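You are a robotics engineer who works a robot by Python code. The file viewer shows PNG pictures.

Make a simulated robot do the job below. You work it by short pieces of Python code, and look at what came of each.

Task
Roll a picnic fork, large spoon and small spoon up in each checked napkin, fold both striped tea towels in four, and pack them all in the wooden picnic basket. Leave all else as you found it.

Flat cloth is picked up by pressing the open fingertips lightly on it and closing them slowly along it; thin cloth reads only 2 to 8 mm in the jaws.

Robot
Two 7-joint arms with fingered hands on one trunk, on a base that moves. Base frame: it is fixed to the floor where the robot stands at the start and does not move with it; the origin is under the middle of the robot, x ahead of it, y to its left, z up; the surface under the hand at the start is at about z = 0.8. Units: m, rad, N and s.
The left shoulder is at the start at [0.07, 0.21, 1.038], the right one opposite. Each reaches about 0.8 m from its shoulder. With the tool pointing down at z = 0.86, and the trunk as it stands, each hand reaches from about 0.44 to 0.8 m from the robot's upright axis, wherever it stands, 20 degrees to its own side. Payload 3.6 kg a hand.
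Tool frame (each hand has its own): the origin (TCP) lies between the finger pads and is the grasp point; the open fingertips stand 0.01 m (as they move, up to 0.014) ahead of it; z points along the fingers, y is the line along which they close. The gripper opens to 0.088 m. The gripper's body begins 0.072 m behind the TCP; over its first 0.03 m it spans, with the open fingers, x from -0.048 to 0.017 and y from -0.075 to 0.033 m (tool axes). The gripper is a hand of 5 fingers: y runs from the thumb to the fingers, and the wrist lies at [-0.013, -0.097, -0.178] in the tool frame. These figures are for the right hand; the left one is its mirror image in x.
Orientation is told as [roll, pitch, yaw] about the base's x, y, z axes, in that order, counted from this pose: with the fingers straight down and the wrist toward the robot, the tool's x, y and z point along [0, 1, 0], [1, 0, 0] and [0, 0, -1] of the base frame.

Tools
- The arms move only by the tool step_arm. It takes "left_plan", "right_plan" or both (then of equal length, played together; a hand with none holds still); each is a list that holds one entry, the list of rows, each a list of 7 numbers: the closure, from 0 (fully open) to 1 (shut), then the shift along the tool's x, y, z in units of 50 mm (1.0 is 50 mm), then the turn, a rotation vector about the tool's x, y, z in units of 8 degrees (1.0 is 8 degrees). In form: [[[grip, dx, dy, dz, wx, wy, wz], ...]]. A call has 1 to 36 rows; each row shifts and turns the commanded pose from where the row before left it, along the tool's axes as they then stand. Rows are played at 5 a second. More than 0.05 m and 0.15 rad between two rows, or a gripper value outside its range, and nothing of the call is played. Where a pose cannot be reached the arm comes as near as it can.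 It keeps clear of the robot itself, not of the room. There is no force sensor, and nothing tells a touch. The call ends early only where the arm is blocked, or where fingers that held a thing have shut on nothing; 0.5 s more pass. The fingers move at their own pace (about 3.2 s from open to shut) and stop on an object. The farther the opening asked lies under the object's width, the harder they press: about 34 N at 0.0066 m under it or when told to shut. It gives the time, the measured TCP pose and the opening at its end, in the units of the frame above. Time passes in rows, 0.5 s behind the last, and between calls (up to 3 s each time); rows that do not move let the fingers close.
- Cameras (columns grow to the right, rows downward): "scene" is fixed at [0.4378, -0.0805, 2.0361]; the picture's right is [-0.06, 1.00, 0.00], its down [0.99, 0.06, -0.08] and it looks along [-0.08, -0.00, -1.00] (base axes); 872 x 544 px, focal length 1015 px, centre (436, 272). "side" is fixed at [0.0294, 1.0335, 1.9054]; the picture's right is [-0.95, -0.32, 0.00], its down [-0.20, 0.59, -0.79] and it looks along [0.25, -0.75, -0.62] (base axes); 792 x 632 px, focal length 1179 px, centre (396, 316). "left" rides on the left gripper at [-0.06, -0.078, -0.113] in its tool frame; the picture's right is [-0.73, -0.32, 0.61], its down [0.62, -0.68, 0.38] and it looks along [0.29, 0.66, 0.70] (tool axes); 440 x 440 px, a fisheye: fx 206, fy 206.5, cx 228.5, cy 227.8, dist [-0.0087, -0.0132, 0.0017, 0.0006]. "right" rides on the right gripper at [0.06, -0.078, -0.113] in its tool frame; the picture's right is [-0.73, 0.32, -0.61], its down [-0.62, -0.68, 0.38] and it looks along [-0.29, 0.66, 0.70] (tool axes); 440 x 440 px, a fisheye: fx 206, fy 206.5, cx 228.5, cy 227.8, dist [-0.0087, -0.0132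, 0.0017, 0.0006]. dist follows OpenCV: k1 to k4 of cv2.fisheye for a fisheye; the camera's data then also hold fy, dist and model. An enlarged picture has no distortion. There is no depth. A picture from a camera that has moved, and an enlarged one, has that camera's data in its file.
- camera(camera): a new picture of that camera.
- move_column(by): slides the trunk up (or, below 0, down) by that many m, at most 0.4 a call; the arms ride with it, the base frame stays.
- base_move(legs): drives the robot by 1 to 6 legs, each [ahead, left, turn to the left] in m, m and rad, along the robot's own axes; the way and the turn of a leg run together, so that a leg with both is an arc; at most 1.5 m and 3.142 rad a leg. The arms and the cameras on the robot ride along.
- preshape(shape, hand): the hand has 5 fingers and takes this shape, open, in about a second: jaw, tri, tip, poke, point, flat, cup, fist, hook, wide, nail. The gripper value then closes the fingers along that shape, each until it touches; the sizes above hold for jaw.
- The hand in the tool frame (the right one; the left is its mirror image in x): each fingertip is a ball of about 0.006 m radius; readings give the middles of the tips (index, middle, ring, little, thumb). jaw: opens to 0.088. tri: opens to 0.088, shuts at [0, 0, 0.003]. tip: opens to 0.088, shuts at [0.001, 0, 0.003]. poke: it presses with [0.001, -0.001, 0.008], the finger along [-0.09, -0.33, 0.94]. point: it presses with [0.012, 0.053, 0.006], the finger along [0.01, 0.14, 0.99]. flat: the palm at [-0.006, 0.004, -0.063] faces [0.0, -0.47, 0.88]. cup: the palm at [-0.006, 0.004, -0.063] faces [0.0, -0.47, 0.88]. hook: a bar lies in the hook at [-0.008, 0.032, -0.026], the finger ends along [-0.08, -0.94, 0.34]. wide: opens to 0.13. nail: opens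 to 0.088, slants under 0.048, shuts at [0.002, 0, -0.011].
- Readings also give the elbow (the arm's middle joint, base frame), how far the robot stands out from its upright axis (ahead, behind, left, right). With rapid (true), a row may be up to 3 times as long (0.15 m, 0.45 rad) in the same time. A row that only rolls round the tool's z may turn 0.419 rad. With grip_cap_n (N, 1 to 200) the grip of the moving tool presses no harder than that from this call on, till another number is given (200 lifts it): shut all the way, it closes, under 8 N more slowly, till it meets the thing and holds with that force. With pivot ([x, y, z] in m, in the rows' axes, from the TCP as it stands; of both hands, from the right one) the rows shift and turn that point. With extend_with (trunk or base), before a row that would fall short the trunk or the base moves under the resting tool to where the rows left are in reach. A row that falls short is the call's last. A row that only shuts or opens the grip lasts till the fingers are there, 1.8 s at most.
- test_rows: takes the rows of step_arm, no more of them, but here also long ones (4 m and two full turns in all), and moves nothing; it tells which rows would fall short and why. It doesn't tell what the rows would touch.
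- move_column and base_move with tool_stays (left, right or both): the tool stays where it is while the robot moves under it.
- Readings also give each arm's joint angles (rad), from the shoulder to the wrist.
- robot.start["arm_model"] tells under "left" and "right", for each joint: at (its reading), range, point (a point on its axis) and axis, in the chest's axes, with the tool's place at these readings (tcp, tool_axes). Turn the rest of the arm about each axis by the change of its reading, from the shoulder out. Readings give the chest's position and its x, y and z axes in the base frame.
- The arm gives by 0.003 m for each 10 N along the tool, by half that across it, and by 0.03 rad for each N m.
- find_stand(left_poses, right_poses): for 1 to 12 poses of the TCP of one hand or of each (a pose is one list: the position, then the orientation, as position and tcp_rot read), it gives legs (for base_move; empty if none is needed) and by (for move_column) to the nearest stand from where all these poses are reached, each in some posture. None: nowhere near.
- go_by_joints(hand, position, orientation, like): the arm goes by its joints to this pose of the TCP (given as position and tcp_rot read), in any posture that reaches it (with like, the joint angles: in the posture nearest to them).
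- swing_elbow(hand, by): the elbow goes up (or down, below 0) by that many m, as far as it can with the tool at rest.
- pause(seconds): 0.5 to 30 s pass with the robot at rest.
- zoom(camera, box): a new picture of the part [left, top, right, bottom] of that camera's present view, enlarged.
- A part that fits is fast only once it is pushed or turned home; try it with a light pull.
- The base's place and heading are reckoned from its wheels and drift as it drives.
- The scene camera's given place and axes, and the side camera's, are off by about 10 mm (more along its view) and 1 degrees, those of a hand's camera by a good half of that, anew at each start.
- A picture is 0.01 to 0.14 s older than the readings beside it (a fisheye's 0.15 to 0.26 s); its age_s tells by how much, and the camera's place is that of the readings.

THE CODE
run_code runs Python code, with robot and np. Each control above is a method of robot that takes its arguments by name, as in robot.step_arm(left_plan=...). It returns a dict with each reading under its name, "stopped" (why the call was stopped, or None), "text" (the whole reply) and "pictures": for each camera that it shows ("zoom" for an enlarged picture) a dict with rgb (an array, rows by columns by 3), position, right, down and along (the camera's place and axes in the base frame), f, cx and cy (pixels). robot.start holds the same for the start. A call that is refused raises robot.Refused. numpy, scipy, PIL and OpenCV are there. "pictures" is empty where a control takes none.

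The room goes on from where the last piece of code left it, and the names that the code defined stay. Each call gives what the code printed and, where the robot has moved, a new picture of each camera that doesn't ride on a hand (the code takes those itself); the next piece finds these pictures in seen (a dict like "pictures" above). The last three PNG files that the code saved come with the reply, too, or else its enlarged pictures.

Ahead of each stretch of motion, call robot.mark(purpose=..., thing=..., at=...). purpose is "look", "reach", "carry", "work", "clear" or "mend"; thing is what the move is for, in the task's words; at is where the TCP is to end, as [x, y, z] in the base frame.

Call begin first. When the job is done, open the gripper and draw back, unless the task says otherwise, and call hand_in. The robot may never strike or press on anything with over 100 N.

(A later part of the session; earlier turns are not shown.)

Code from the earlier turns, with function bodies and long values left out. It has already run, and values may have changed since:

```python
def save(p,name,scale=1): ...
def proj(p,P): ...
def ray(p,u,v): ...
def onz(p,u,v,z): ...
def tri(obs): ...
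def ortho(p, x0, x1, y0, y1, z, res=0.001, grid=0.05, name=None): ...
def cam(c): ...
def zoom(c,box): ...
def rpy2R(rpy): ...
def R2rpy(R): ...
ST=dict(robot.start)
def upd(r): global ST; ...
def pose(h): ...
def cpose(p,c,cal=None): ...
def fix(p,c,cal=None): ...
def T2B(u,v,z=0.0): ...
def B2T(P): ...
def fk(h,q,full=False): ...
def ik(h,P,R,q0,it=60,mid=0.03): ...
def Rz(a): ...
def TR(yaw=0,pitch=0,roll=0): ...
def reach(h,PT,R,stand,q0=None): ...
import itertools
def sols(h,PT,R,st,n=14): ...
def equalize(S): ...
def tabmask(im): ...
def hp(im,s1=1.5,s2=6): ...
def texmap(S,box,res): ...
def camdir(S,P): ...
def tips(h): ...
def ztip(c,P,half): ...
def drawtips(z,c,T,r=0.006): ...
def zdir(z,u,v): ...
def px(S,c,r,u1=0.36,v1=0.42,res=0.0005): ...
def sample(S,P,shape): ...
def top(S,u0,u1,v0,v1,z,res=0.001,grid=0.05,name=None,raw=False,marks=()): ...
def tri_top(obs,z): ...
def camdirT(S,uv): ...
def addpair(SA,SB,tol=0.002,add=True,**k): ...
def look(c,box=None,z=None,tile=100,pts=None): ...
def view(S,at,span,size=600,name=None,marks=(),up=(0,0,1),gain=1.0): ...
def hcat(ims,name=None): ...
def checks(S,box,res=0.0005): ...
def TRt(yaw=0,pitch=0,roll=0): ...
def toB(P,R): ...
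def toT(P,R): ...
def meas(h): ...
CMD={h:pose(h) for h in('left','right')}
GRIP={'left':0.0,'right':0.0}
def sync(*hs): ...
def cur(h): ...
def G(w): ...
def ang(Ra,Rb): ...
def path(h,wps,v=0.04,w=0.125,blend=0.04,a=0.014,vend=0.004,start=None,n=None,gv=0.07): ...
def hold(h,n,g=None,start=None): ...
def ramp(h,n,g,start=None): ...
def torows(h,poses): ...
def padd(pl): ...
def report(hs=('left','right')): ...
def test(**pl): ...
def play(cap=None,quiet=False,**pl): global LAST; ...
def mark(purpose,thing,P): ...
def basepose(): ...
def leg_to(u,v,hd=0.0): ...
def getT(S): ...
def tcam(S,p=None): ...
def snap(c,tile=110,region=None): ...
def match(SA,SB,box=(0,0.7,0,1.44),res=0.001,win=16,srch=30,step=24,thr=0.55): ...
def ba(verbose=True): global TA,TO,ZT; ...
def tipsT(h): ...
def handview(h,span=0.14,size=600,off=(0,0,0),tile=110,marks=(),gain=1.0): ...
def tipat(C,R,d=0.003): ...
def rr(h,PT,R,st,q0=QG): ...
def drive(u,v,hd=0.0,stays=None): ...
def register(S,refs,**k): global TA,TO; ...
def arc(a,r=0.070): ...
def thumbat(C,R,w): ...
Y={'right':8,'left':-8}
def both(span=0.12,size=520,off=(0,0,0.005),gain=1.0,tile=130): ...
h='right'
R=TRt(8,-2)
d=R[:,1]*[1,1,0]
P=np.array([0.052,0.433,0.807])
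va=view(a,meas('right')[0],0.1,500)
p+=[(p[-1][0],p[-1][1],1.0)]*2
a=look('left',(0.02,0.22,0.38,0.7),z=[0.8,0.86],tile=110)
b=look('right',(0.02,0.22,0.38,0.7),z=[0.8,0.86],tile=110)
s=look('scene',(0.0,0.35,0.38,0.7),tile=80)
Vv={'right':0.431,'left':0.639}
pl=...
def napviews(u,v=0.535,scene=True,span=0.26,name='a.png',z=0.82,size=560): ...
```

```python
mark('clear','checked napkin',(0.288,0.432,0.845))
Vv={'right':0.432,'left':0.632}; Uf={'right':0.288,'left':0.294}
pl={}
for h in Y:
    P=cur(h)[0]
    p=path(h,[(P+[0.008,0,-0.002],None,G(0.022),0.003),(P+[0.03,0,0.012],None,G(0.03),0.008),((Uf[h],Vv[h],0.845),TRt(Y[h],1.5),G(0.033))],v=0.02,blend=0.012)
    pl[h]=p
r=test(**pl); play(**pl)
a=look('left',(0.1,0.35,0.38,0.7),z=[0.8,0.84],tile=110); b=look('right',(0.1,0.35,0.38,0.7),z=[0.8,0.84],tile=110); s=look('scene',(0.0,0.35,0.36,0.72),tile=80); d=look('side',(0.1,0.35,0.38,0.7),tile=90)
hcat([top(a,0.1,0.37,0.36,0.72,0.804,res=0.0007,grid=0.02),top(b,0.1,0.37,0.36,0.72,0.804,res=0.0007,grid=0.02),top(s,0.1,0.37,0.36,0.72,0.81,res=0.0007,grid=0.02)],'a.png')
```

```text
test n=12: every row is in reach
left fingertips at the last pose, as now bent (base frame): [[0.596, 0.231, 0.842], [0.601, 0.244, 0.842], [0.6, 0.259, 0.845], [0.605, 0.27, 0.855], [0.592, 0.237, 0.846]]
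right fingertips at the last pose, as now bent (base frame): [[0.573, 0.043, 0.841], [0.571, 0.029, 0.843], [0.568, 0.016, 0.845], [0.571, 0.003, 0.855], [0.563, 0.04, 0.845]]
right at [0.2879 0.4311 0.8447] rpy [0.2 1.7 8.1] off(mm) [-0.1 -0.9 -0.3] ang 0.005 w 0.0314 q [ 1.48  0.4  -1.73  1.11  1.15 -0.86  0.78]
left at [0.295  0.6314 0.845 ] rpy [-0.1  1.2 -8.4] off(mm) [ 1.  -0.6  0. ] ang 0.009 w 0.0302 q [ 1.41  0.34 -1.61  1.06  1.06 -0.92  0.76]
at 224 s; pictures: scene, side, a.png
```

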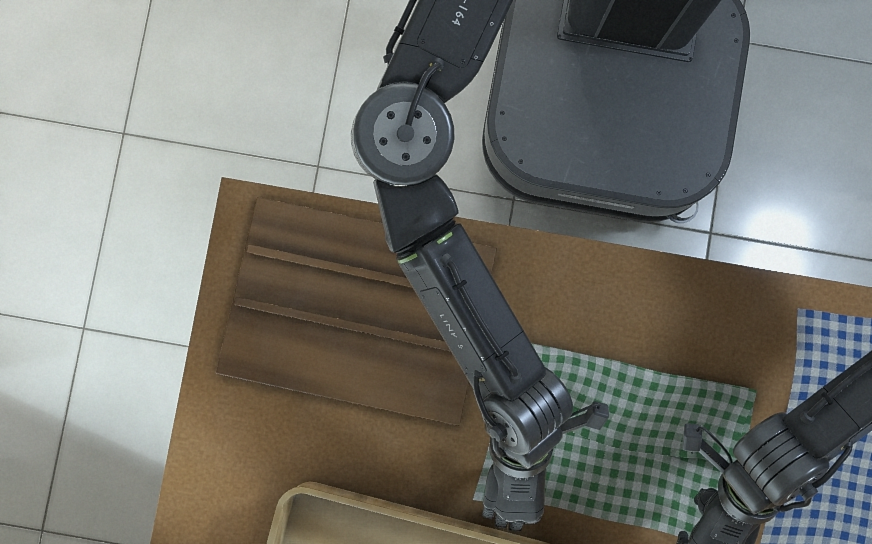

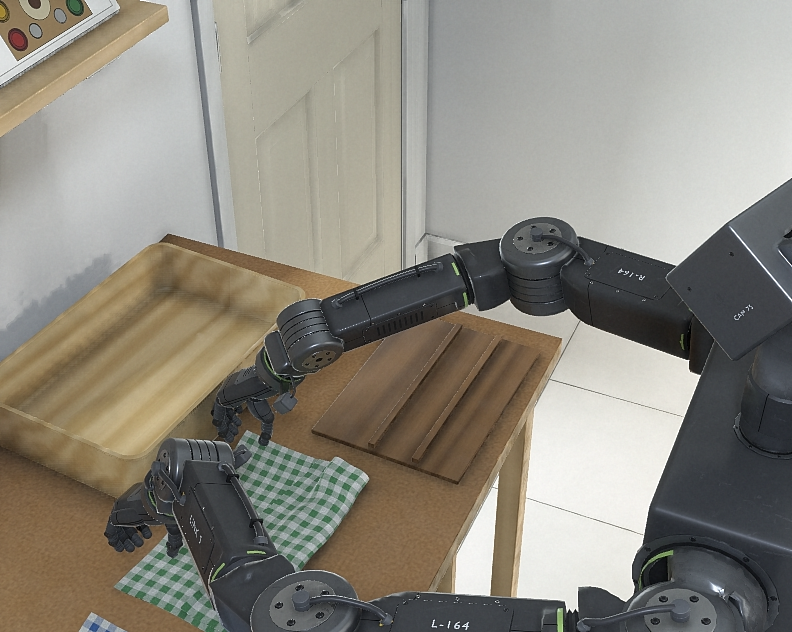

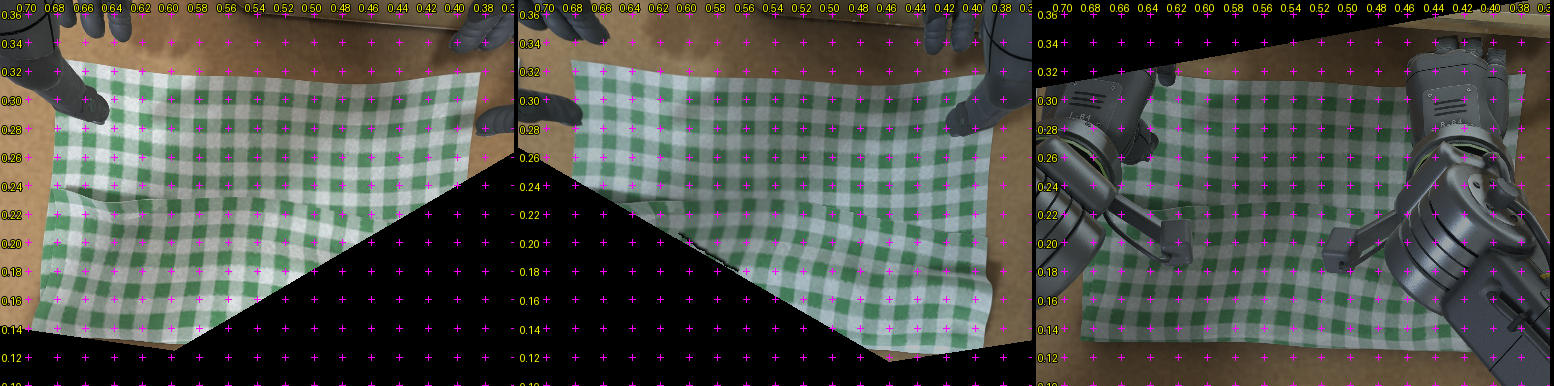

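```python
sync()
def pinch(spec,w=0.033,zc=0.807,shift=0.0,cap=12,n=10):
    "spec: hand -> (u,v,R). Go down, press lightly, close along the cloth; shift = TCP's travel toward the fingers while closing"
    pl={}
    for h,(u,v,R) in spec.items():
        P=np.array([u,v,zc[h] if isinstance(zc,dict) else zc]); d=R[:,1]*[1,1,0]; d/=np.linalg.norm(d)
        p=path(h,[(P+[0,0,0.016],R,G(w)),(P,R,G(w),0.005)],v=0.02,blend=0.006); pl[h]=p
    pl,_=padd(pl)
    for h,(u,v,R) in spec.items():
        p=pl[h]; P=p[-1][0]; d=R[:,1]*[1,1,0]; d/=np.linalg.norm(d)
        p+=[p[-1]]+[(P+d*shift*k/n,R,G(w+(0.004-w)*k/n)) for k in range(1,n+1)]; p+=[(p[-1][0],R,1.0)]*2
    play(**pl,cap=cap)
mark('reach','checked napkin',(0.28,0.432,0.81))
pinch({'right':(0.289,0.432,TRt(8,0)),'left':(0.298,0.632,TRt(-8,0))},w=0.034,shift=-0.006)
print(ST['left_fingertips'],ST['right_fingertips'])
def cross(span=0.1,size=420):
    out=[]
    for h,o in(('left','right'),('right','left')):
        P=meas(h)[0]; S=look(o,pts=P+span*0.5*np.array(list(itertools.product([-1,0,1],repeat=3))),tile=70); out.append(view(S,P+[0,0,0.005],span,size))
    return out
hcat(both(size=460)+cross(),'a.png')
```

```text
STOPPED/SHORT: stopped in row 8 (right hand): the held thing left the tool; the commanded pose is now the measured one time_s: 226.9
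left_position: [0.5941, 0.2365, 0.8109]
left_tcp_rot: [0.0, -0.005, -0.241]
left_width: 0.0266
left_shape: jaw
left_fingertips: [[-0.0056, 0.0219, 0.0048], [0.0102, 0.0199, 0.0032], [0.023, 0.0202, 0.0003], [0.0342, 0.0217, -0.01], [-0.0003, -0.0196, 0.0031]]
left_joint angles: [1.356, 0.318, -1.642, 1.009, 1.0, -0.833, 0.808]
left_elbow: [0.285, 0.46, 1.058]
right_position: [0.5653, 0.0388, 0.8102]
right_tcp_rot: [-0.003, -0.004, 0.035]
right_width: 0.0291
right_shape: jaw
right_fingertips: [[0.0041, 0.0211, 0.0034], [-0.0087, 0.0206, 0.0026], [-0.0227, 0.0195, 0.0], [-0.0356, 0.0219, -0.0105], [0.0003, -0.0214, 0.0036]]
right_joint angles: [1.403, 0.377, -1.742, 1.077, 1.056, -0.785, 0.827]
right_elbow: [0.219, -0.111, 1.07]
left joints allow a turn about the tool's z of: [0.873, -1.047]
right joints allow a turn about the tool's z of: [1.047, -0.873]
trunk travel left (d
right at [0.2888 0.4317 0.8102] rpy [-0.2 -0.2  7.9] off(mm) [5.7 0.5 3.2] ang 0.005 w 0.0291 q [ 1.4   0.38 -1.74  1.08  1.06 -0.78  0.83]
left at [0.297  0.6313 0.8109] rpy [-0.  -0.3 -7.9] off(mm) [ 4.9 -1.5  3.9] ang 0.005 w 0.0266 q [ 1.36  0.32 -1.64  1.01  1.   -0.83  0.81]
Traceback (most recent call last):
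  File "code79", line 15, in <module>
    pinch({'right':(0.289,0.432,TRt(8,0)),'left':(0.298,0.632,TRt(-8,0))},w=0.034,shift=-0.006)
    ~~~~~^^^^^^^^^^^^^^^^^^^^^^^^^^^^^^^^^^^^^^^^^^^^^^^^^^^^^^^^^^^^^^^^^^^^^^^^^^^^^^^^^^^^^^
  File "code79", line 13, in pinch
    play(**pl,cap=cap)
    ~~~~^^^^^^^^^^^^^^
  File "code15", line 65, in play
    print('STOPPED/SHORT:',r['stopped'],r['text'][:900]); report(pl.keys()); raise RuntimeError('stopped')
                                                                             ^^^^^^^^^^^^^^^^^^^^^^^^^^^^^
RuntimeError: stopped
at 227 s; pictures: scene, side
```

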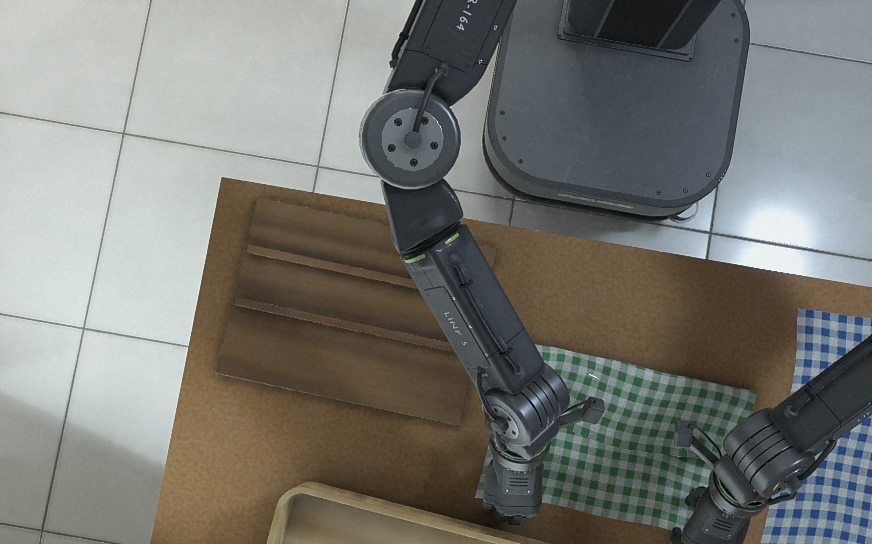

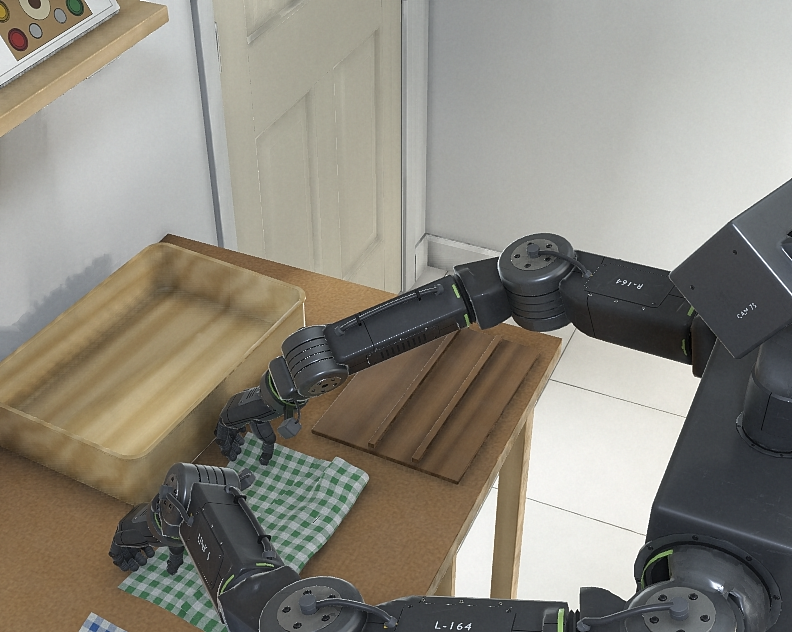

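```python
_play=play
def play(cap=None,quiet=False,**pl):
    pl,n=padd(pl); k=int(np.ceil(n/36)); cuts=np.linspace(0,n,k+1).round().astype(int)
    global LAST
    for i in range(k):
        seg={h:p[cuts[i]:cuts[i+1]] for h,p in pl.items()}; kw={h+'_plan':[torows(h,p)] for h,p in seg.items()}
        if cap is not None: kw['grip_cap_n']=cap
        r=upd(robot.step_arm(**kw)); LAST=r
        if r['stopped'] or 'short' in r['text']:
            import re
            m=re.search(r'row (\d+)',r['text']); j=int(m.group(1))-1 if m else -1
            for h,p in seg.items(): sync(h); GRIP[h]=p[min(j,len(p)-1)][2]
            print('STOPPED/SHORT:',r['text'].split('time_s')[0][:500],'(of %d rows)'%(cuts[i+1]-cuts[i])); report(pl.keys()); raise RuntimeError('stopped')
        for h,p in seg.items(): CMD[h]=toB(*p[-1][:2]); GRIP[h]=p[-1][2]
    if not quiet: report(pl.keys())
    return r
def cross(span=0.1,size=420):
    out=[]
    for h,o in(('left','right'),('right','left')):
        P=meas(h)[0]; S=look(o,pts=P+span*0.5*np.array(list(itertools.product([-1,0,1],repeat=3))),tile=70); out.append(view(S,P+[0,0,0.005],span,size))
    return out
sync(); pl={}
for h in Y:
    P,R=cur(h); w=ST[h+'_width']; P=P-[0,0,0.003]; n=9
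    pl[h]=[(P,R,G(w))]+[(P-[0.004*k/n,0,0],R,G(w+(0.004-w)*k/n)) for k in range(1,n+1)]; pl[h]+=[(pl[h][-1][0],R,1.0)]*2
play(**pl,cap=12); print(ST['left_fingertips'],ST['right_fingertips'])
hcat(both(size=460)+cross(),'a.png')
s=look('scene',(0.1,0.25,0.4,0.6),tile=50); top(s,0.1,0.25,0.38,0.62,0.82,res=0.0004,grid=0.02,name='b.png');
```

```text
right at [0.2849 0.4328 0.8098] rpy [-0.2 -0.3  8.1] off(mm) [0.1 1.1 2.6] ang 0.002 w 0.0 q [ 1.4   0.39 -1.74  1.1   1.04 -0.79  0.84]
left at [0.293  0.6309 0.8105] rpy [ 0.1 -0.5 -7.9] off(mm) [ 0.  -0.4  2.6] ang 0.004 w 0.0 q [ 1.35  0.33 -1.64  1.03  0.98 -0.84  0.83]
[[-0.0019, 0.0045, 0.0038], [0.009, 0.0, 0.0031], [0.0231, -0.0014, -0.001], [0.036, 0.0005, -0.0095], [0.0013, -0.001, 0.0037]] [[0.0043, 0.0038, 0.0046], [-0.0092, -0.0012, 0.0035], [-0.023, -0.0018, 0.0006], [-0.0361, -0.0003, -0.0098], [-0.001, -0.0002, 0.0015]]
at 233 s; pictures: scene, side, a.png, b.png
```

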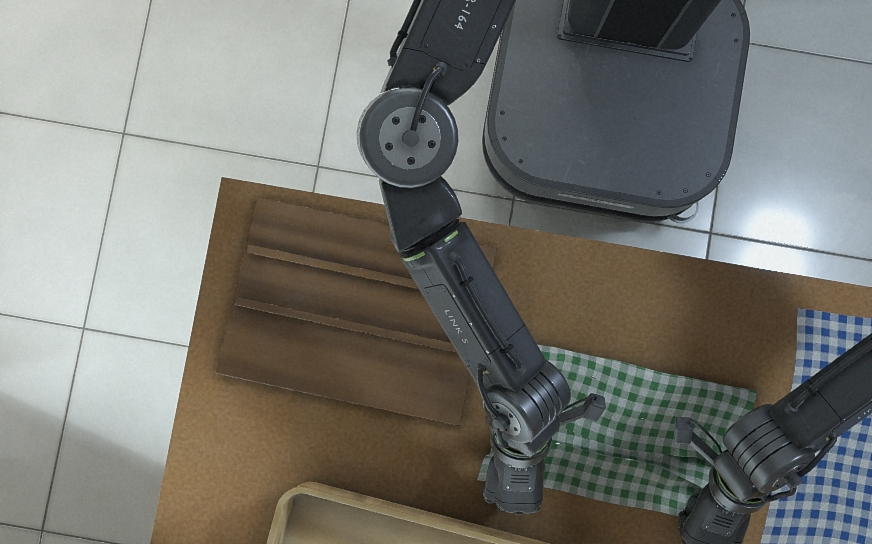

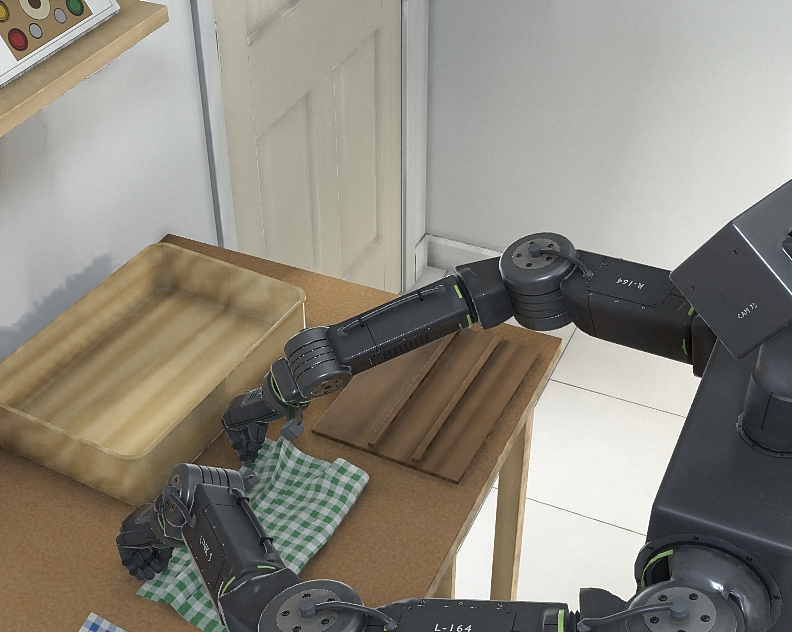

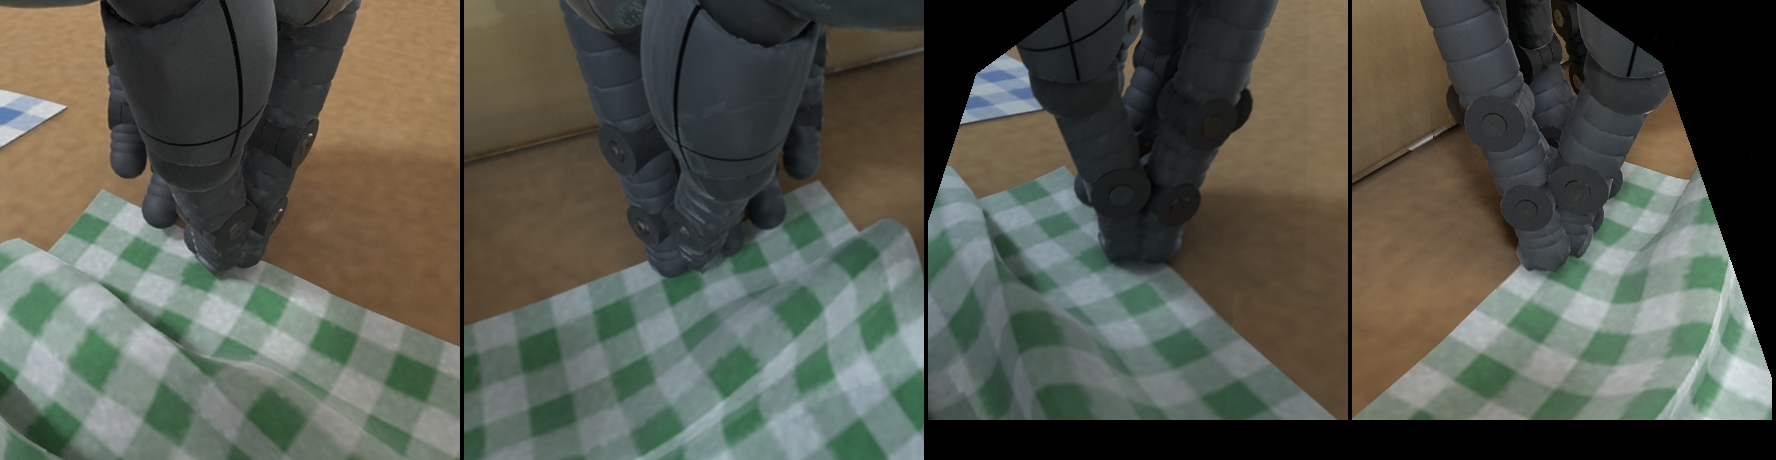

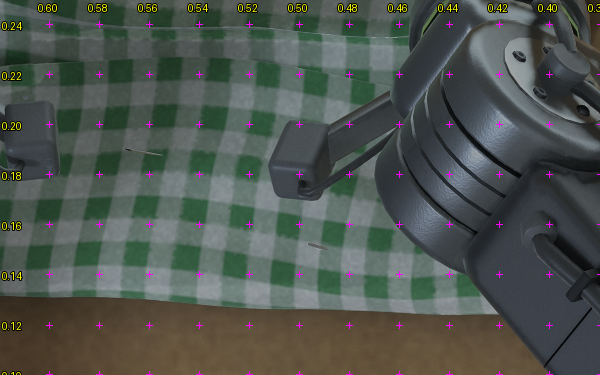

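```python
def tilt(w,off=0.0022): return -np.degrees(np.arcsin(off/(w+0.012)))
def closing(P,yaw,w,shift=0.0,n=10,off=0.0022,roll=0.0):
    d=np.array([np.cos(np.radians(yaw)),np.sin(np.radians(yaw)),0]); p=[]
    for k in range(1,n+1):
        wk=w+(0.004-w)*k/n; p.append((P+d*shift*k/n,TRt(yaw,tilt(max(wk+0.003,0.008),off),roll),G(wk)))
    return p+[(p[-1][0],p[-1][1],1.0)]*2
mark('mend','checked napkin',(0.285,0.432,0.81))
Uf={'right':0.283,'left':0.293}; pl={}
for h in Y:
    v=cur(h)[0][1]; P=np.array([Uf[h],v,0.8078])
    p=path(h,[(P,TRt(Y[h],1.5),G(0.042))],v=0.004,n=9)
    P=P-[0,0,0.001]; p+=[(P,TRt(Y[h],tilt(0.042)),G(0.042))]*2; pl[h]=p
play(**pl,cap=12); v1=both(size=400)
pl={h:closing(cur(h)[0],Y[h],0.042,shift=0.004) for h in Y}
play(**pl,cap=12); print(ST['left_fingertips'],ST['right_fingertips'])
hcat(v1,'a.png'); hcat(both(size=460)+cross(),'b.png')
```

```text
right at [0.2822 0.4322 0.8111] rpy [ 0.1 -2.   8.1] off(mm) [-0.8  0.5  4.3] ang 0.006 w 0.0426 q [ 1.4   0.41 -1.74  1.14  0.99 -0.77  0.89]
left at [0.2909 0.6303 0.8112] rpy [ 0.1 -1.8 -8. ] off(mm) [-2.1 -1.   4.4] ang 0.010 w 0.0468 q [ 1.35  0.34 -1.65  1.06  0.94 -0.83  0.86]
right at [0.286  0.4333 0.8098] rpy [-0.  -6.2  8.2] off(mm) [-0.9  1.1  3. ] ang 0.005 w 0.0011 q [ 1.38  0.43 -1.74  1.18  0.85 -0.74  1.  ]
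left at [0.2955 0.63   0.8104] rpy [-0.2 -6.1 -8. ] off(mm) [-1.4 -0.8  3.6] ang 0.005 w 0.0 q [ 1.33  0.37 -1.65  1.11  0.83 -0.78  0.96]
[[-0.0032, -0.0027, 0.002], [0.0078, -0.0037, 0.0026], [0.0225, -0.0012, 0.0005], [0.0348, -0.0002, -0.0094], [0.001, -0.0103, 0.001]] [[0.0028, -0.003, 0.0007], [-0.0075, -0.004, 0.0024], [-0.0235, -0.0022, 0.0009], [-0.0361, -0.0005, -0.0112], [-0.0009, -0.0094, 0.0007]]
at 241 s; pictures: scene, side, a.png, b.png
```

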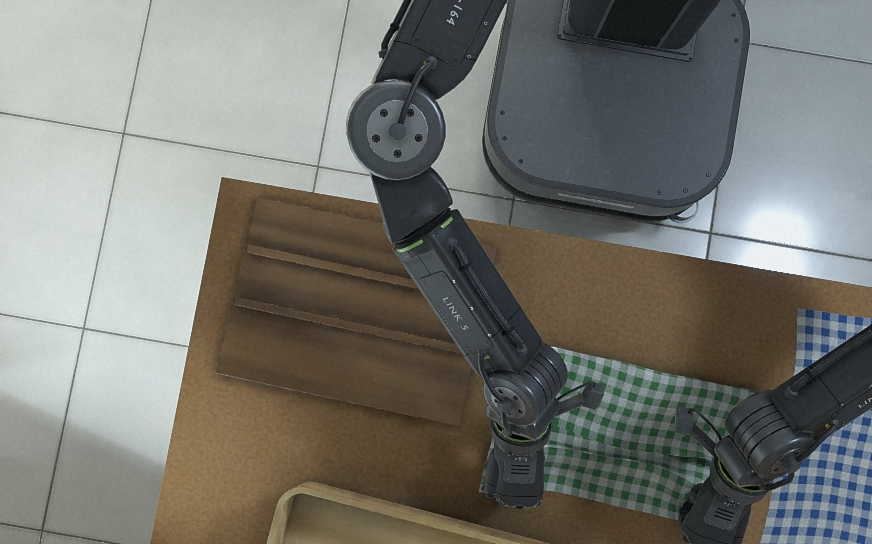

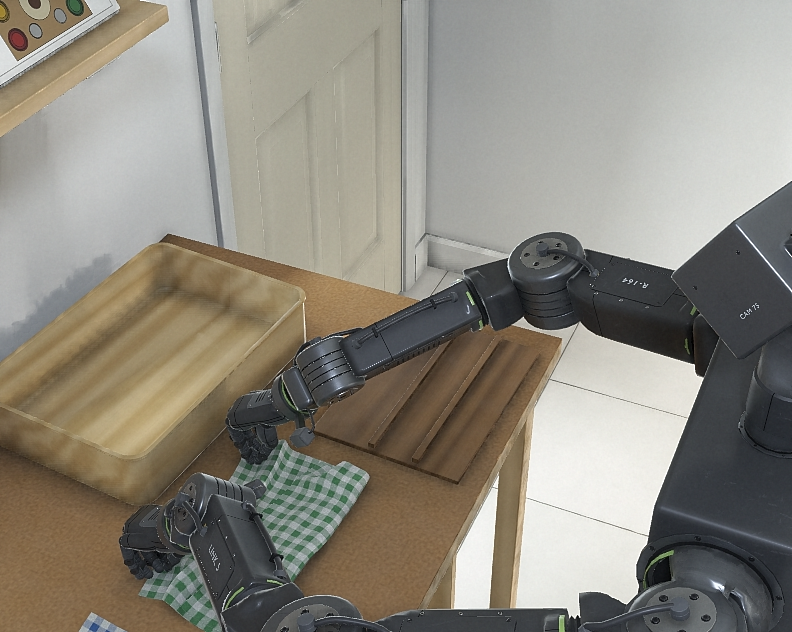

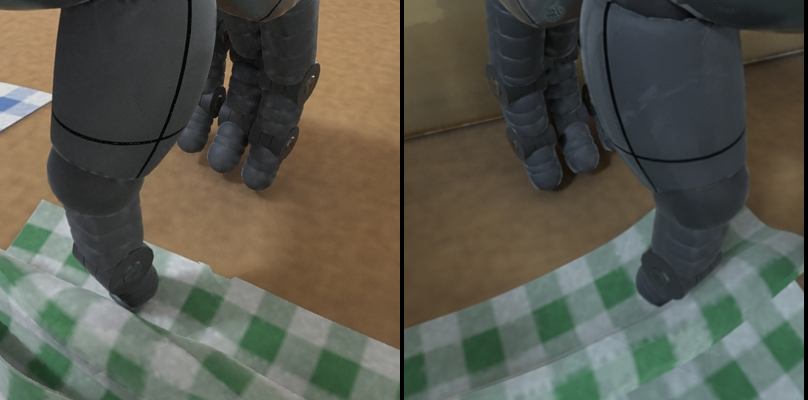

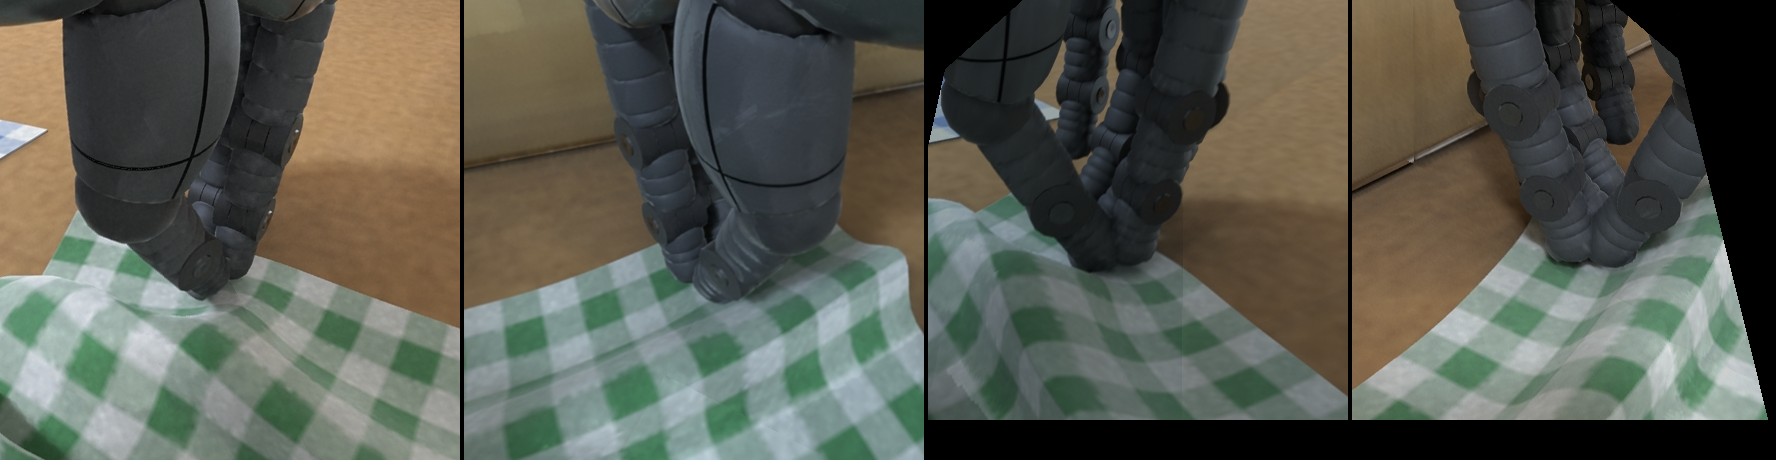

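```python
mark('mend','checked napkin',(0.262,0.432,0.84))
pl={h:path(h,[(cur(h)[0]+[0,0,0.012],None,G(0.012),0.005),((0.262 if h=='right' else 0.27,cur(h)[0][1],0.85),TRt(Y[h],-1),G(0.06))],v=0.02,blend=0.006) for h in Y}
play(**pl)
a=look('left',(0.1,0.35,0.38,0.7),z=[0.8,0.84],tile=100); b=look('right',(0.1,0.35,0.38,0.7),z=[0.8,0.84],tile=100); s=look('scene',(0.0,0.35,0.36,0.72),tile=80)
hcat([top(a,0.12,0.34,0.36,0.72,0.804,res=0.0006,grid=0.02),top(b,0.12,0.34,0.36,0.72,0.804,res=0.0006,grid=0.02),top(s,0.12,0.34,0.36,0.72,0.81,res=0.0006,grid=0.02)],'a.png')
hcat([view(a,(0.24,0.43,0.81),0.16,500),view(b,(0.245,0.635,0.81),0.16,500)],'b.png')
```

```text
right at [0.262  0.4331 0.8498] rpy [-0.1 -1.   8.1] off(mm) [ 0.   0.9 -0.2] ang 0.003 w 0.0605 q [ 1.48  0.49 -1.74  1.34  1.   -0.88  0.96]
left at [0.27   0.6306 0.8487] rpy [-0.1 -1.2 -8. ] off(mm) [ 0.  -0.1 -1.3] ang 0.004 w 0.0633 q [ 1.42  0.44 -1.64  1.28  0.94 -0.94  0.94]
at 244 s; pictures: scene, side, a.png, b.png
```

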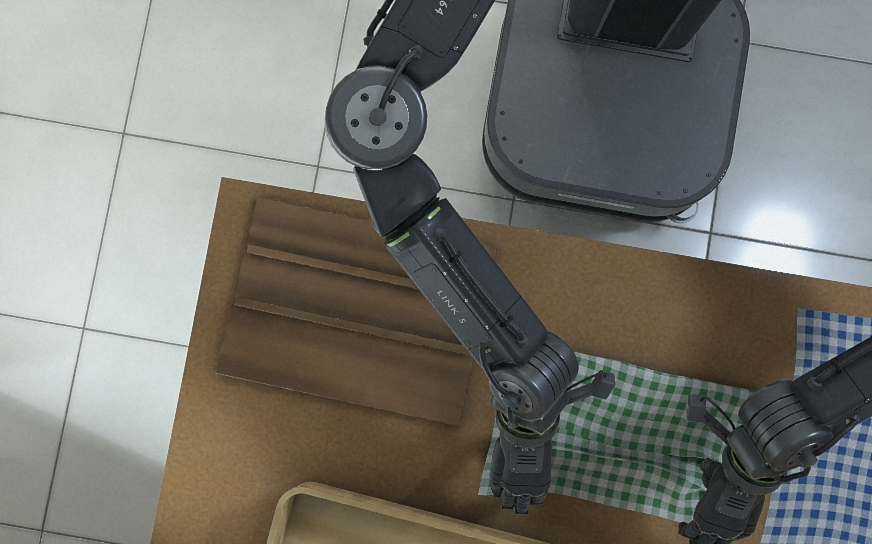

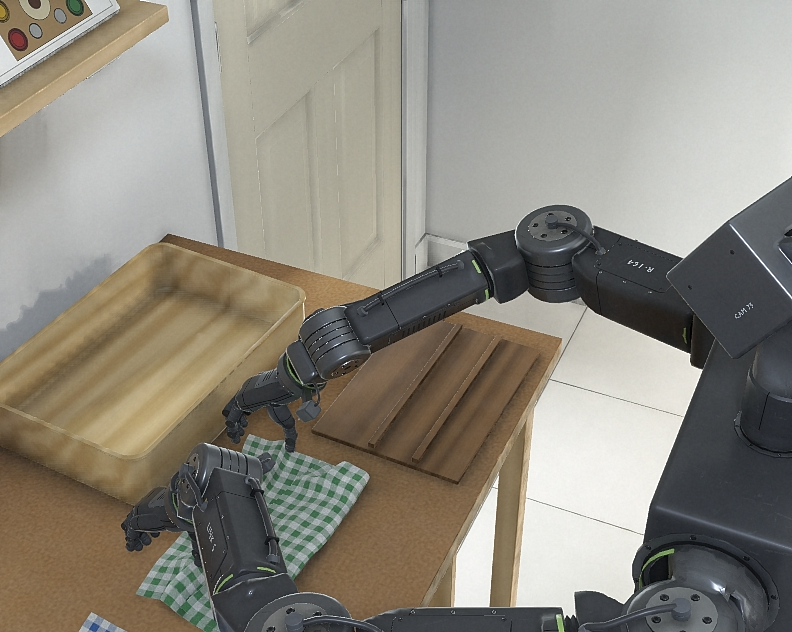

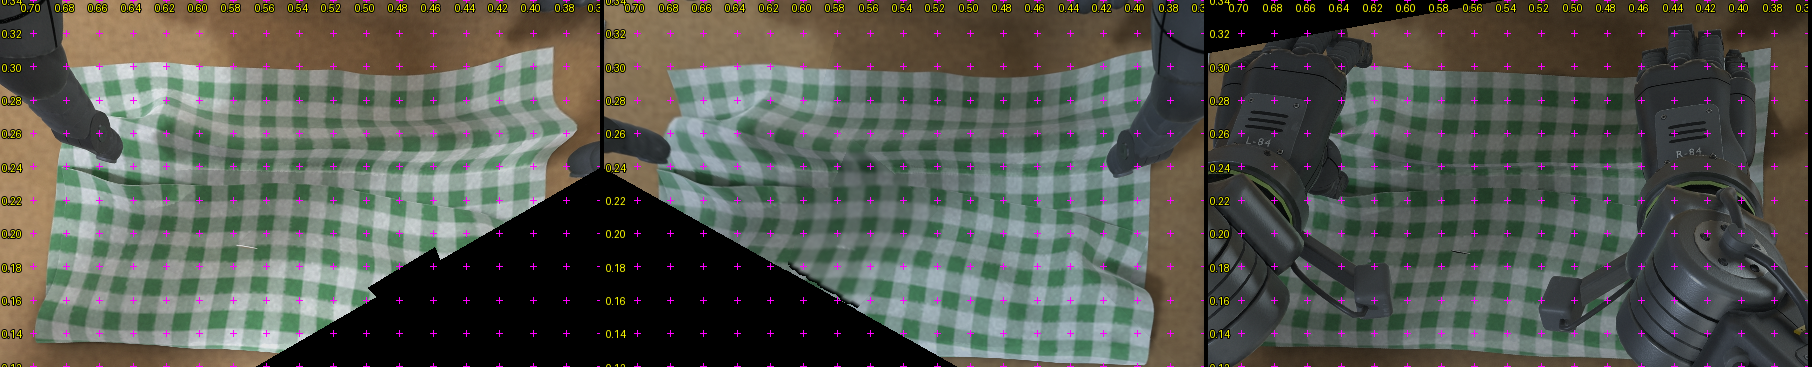

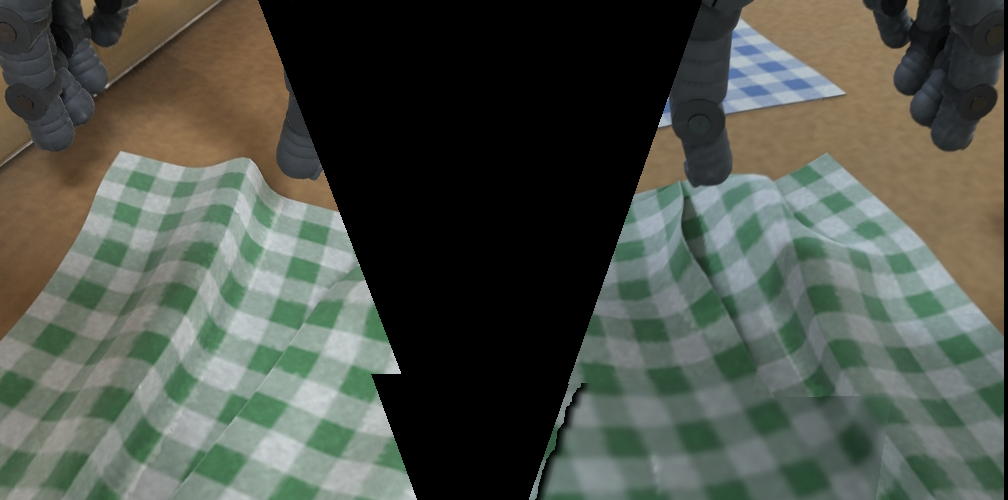

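```python
import inspect
report()
a=cross()
```

```text
left at [0.27   0.6306 0.8487] rpy [-0.1 -1.2 -8. ] off(mm) [ 0.  -0.1 -1.3] ang 0.004 w 0.0633 q [ 1.42  0.44 -1.64  1.28  0.94 -0.94  0.94]
right at [0.262  0.4331 0.8498] rpy [-0.1 -1.   8.1] off(mm) [ 0.   0.9 -0.2] ang 0.003 w 0.0605 q [ 1.48  0.49 -1.74  1.34  1.   -0.88  0.96]
at 244 s; pictures: 1564_zoom.png, 1565_zoom.png, 1566_zoom.png
```

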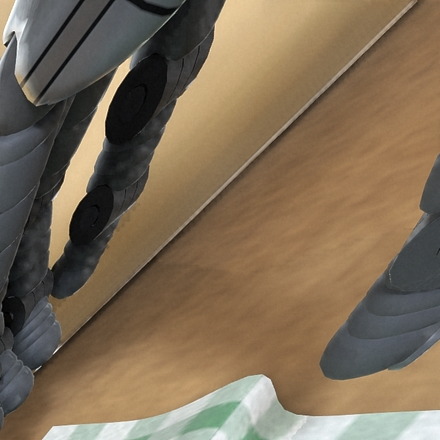

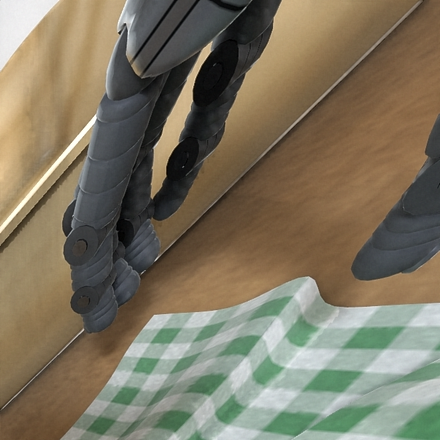

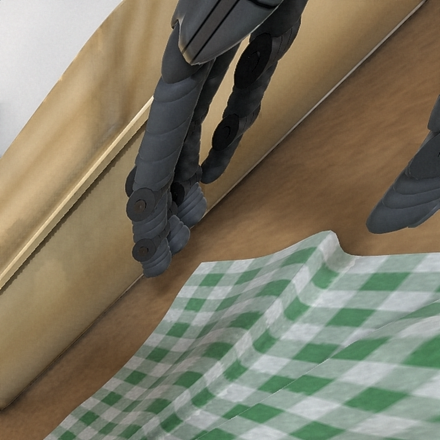

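```python
napviews(0.22)
```

```text
at 244 s; pictures: a.png
```

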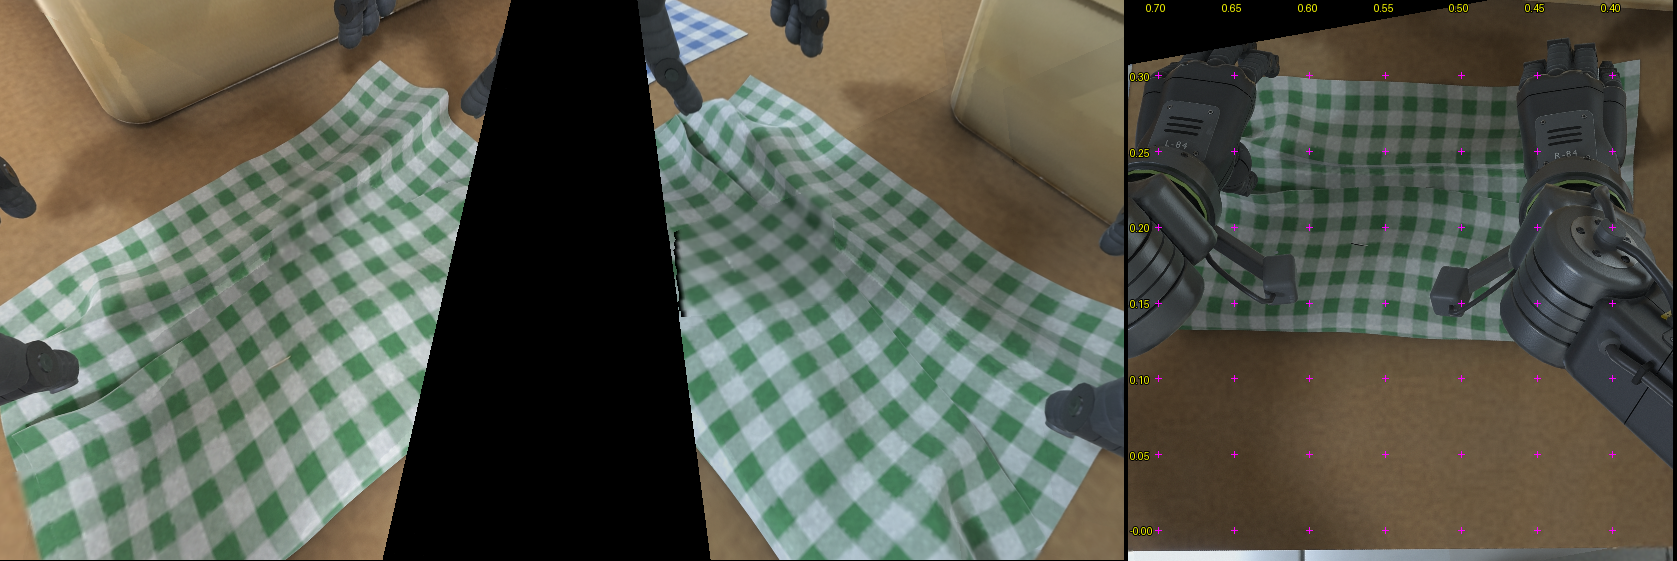

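```python
spec={'right':(0.261,0.433,0.047),'left':(0.267,0.631,0.043)}
pl={}
for h,(u,v,w) in spec.items():
    P=np.array([u,v,0.8075]); R=TRt(Y[h],tilt(w,0.0016),0)
    pl[h]=path(h,[(P+[0,0,0.016],R,G(w)),(P,R,G(w),0.005)],v=0.02,blend=0.006)
pl,_=padd(pl)
mark('reach','green checked napkin',(0.261,0.433,0.8075))
play(**pl,cap=12)
hcat([handview('left',span=0.13,size=560)[0],handview('right',span=0.13,size=560)[0]],'a.png')
```

```text
right at [0.2607 0.4334 0.8104] rpy [ 0.  -1.2  8.2] off(mm) [-0.3  0.4  2.9] ang 0.007 w 0.0468 q [ 1.4   0.47 -1.75  1.28  0.93 -0.82  0.98]
left at [0.2667 0.6311 0.8106] rpy [ 0.  -1.4 -8. ] off(mm) [-0.3  0.1  3.1] ang 0.005 w 0.042 q [ 1.35  0.42 -1.65  1.24  0.88 -0.88  0.97]
at 246 s; pictures: scene, side, a.png
```

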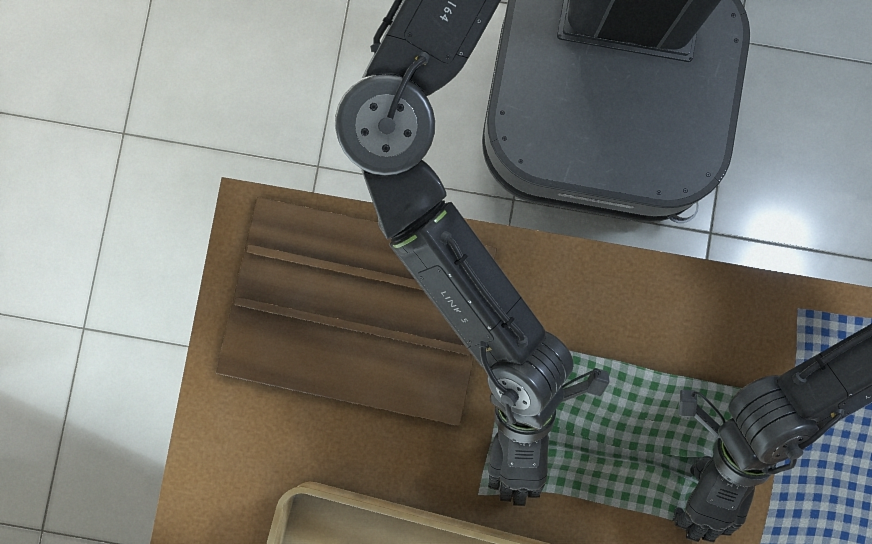

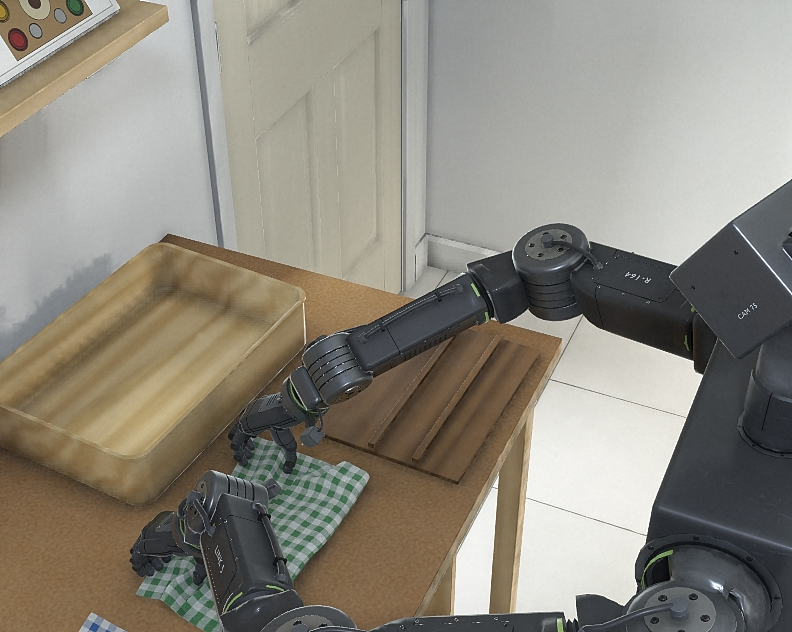

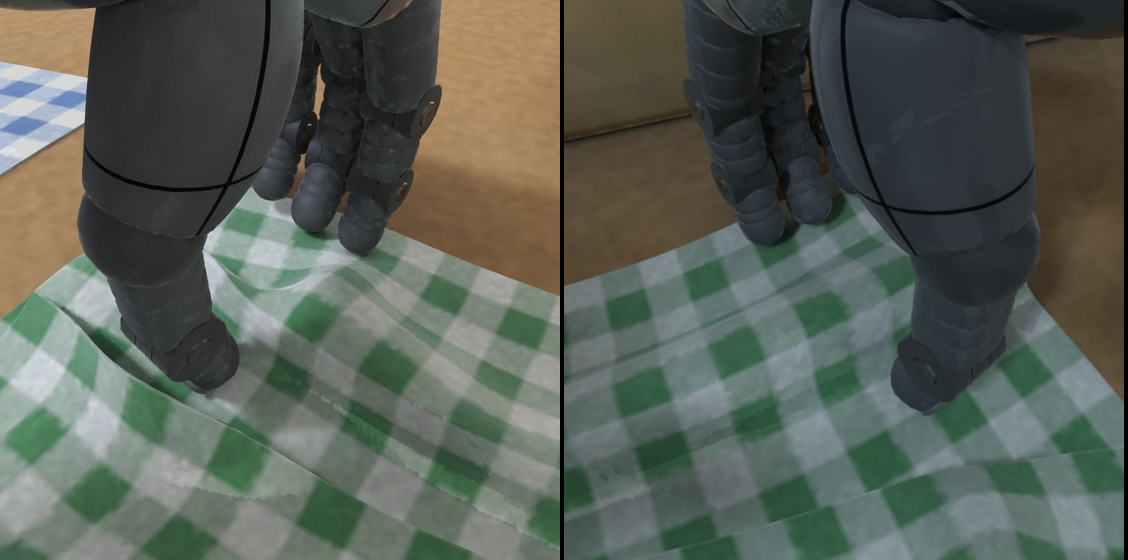

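```python
pl={}
for h,(u,v,w) in spec.items():
    pl[h]=closing(np.array([u,v,0.8075]),Y[h],w,shift=-0.004,n=10,off=0.0016)
mark('work','green checked napkin',(0.257,0.433,0.8075))
try:
    play(**pl,cap=12)
except RuntimeError as e: print('stop')
hcat([handview('left',span=0.13,size=560)[0],handview('right',span=0.13,size=560)[0]],'a.png')
```

```text
right at [0.2564 0.4333 0.8089] rpy [ 0.1 -4.4  8.1] off(mm) [-0.7  0.8  1.4] ang 0.004 w 0.0095 q [ 1.39  0.5  -1.74  1.35  0.81 -0.81  1.08]
left at [0.2636 0.6317 0.8091] rpy [ 0.2 -4.9 -8.2] off(mm) [0.6 0.1 1.6] ang 0.007 w 0.0101 q [ 1.33  0.45 -1.65  1.31  0.76 -0.87  1.06]
at 250 s; pictures: scene, side, a.png
```

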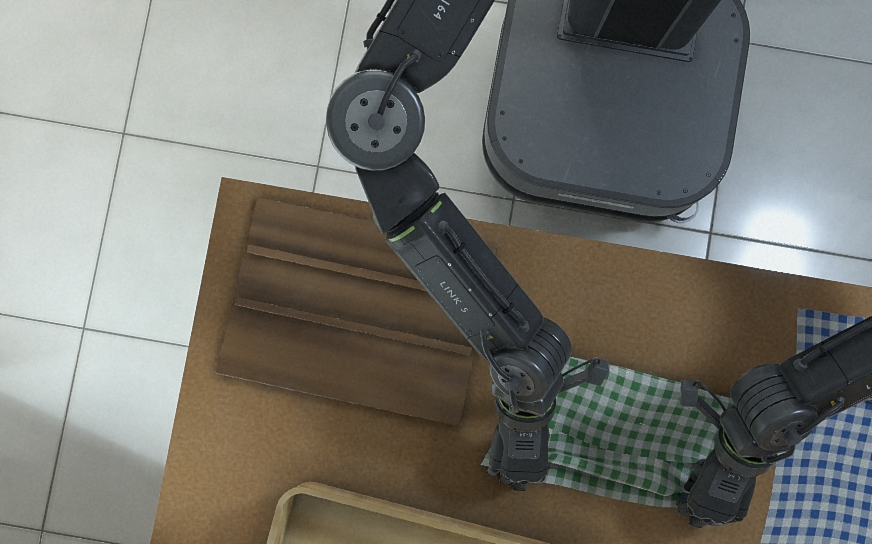

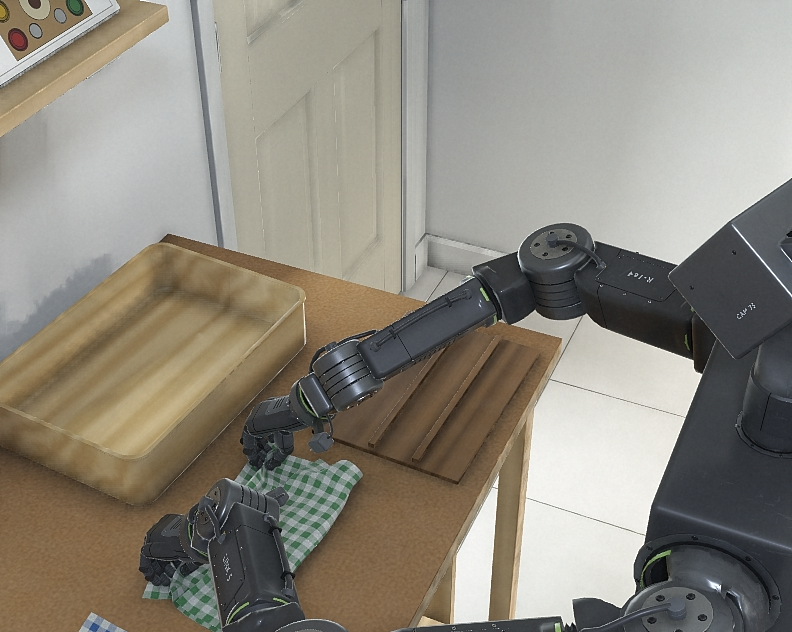

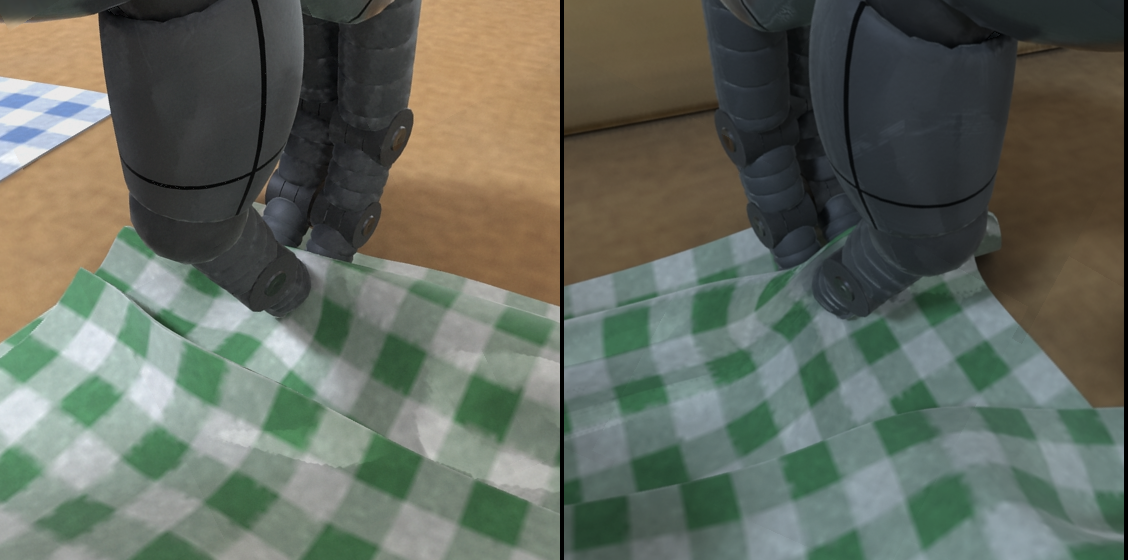

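```python
pl={}
for h in ('right','left'):
    P,R=cur(h); v=P[1]; R2=TRt(Y[h],-3,0)
    du=0.0 if h=='right' else 0.005
    pl[h]=path(h,[((0.247+du,v,0.838),R2,1.0),((0.212+du,v,0.862),R2,1.0),((0.175+du,v,0.855),R2,1.0)],v=0.02,blend=0.02)
pl,_=padd(pl)
mark('work','green checked napkin',(0.175,0.433,0.855))
play(**pl,cap=12)
a,b=napviews(0.18)
```

```text
right at [0.175  0.4328 0.855 ] rpy [ 0.  -2.9  8.1] off(mm) [-0.   0.3  0. ] ang 0.002 w 0.0087 q [ 1.47  0.69 -1.74  1.81  0.76 -1.04  1.24]
left at [0.1797 0.6318 0.854 ] rpy [ 0.1 -2.9 -8. ] off(mm) [-0.3  0.3 -1. ] ang 0.003 w 0.007 q [ 1.41  0.63 -1.66  1.78  0.74 -1.11  1.24]
at 252 s; pictures: scene, side, a.png
```

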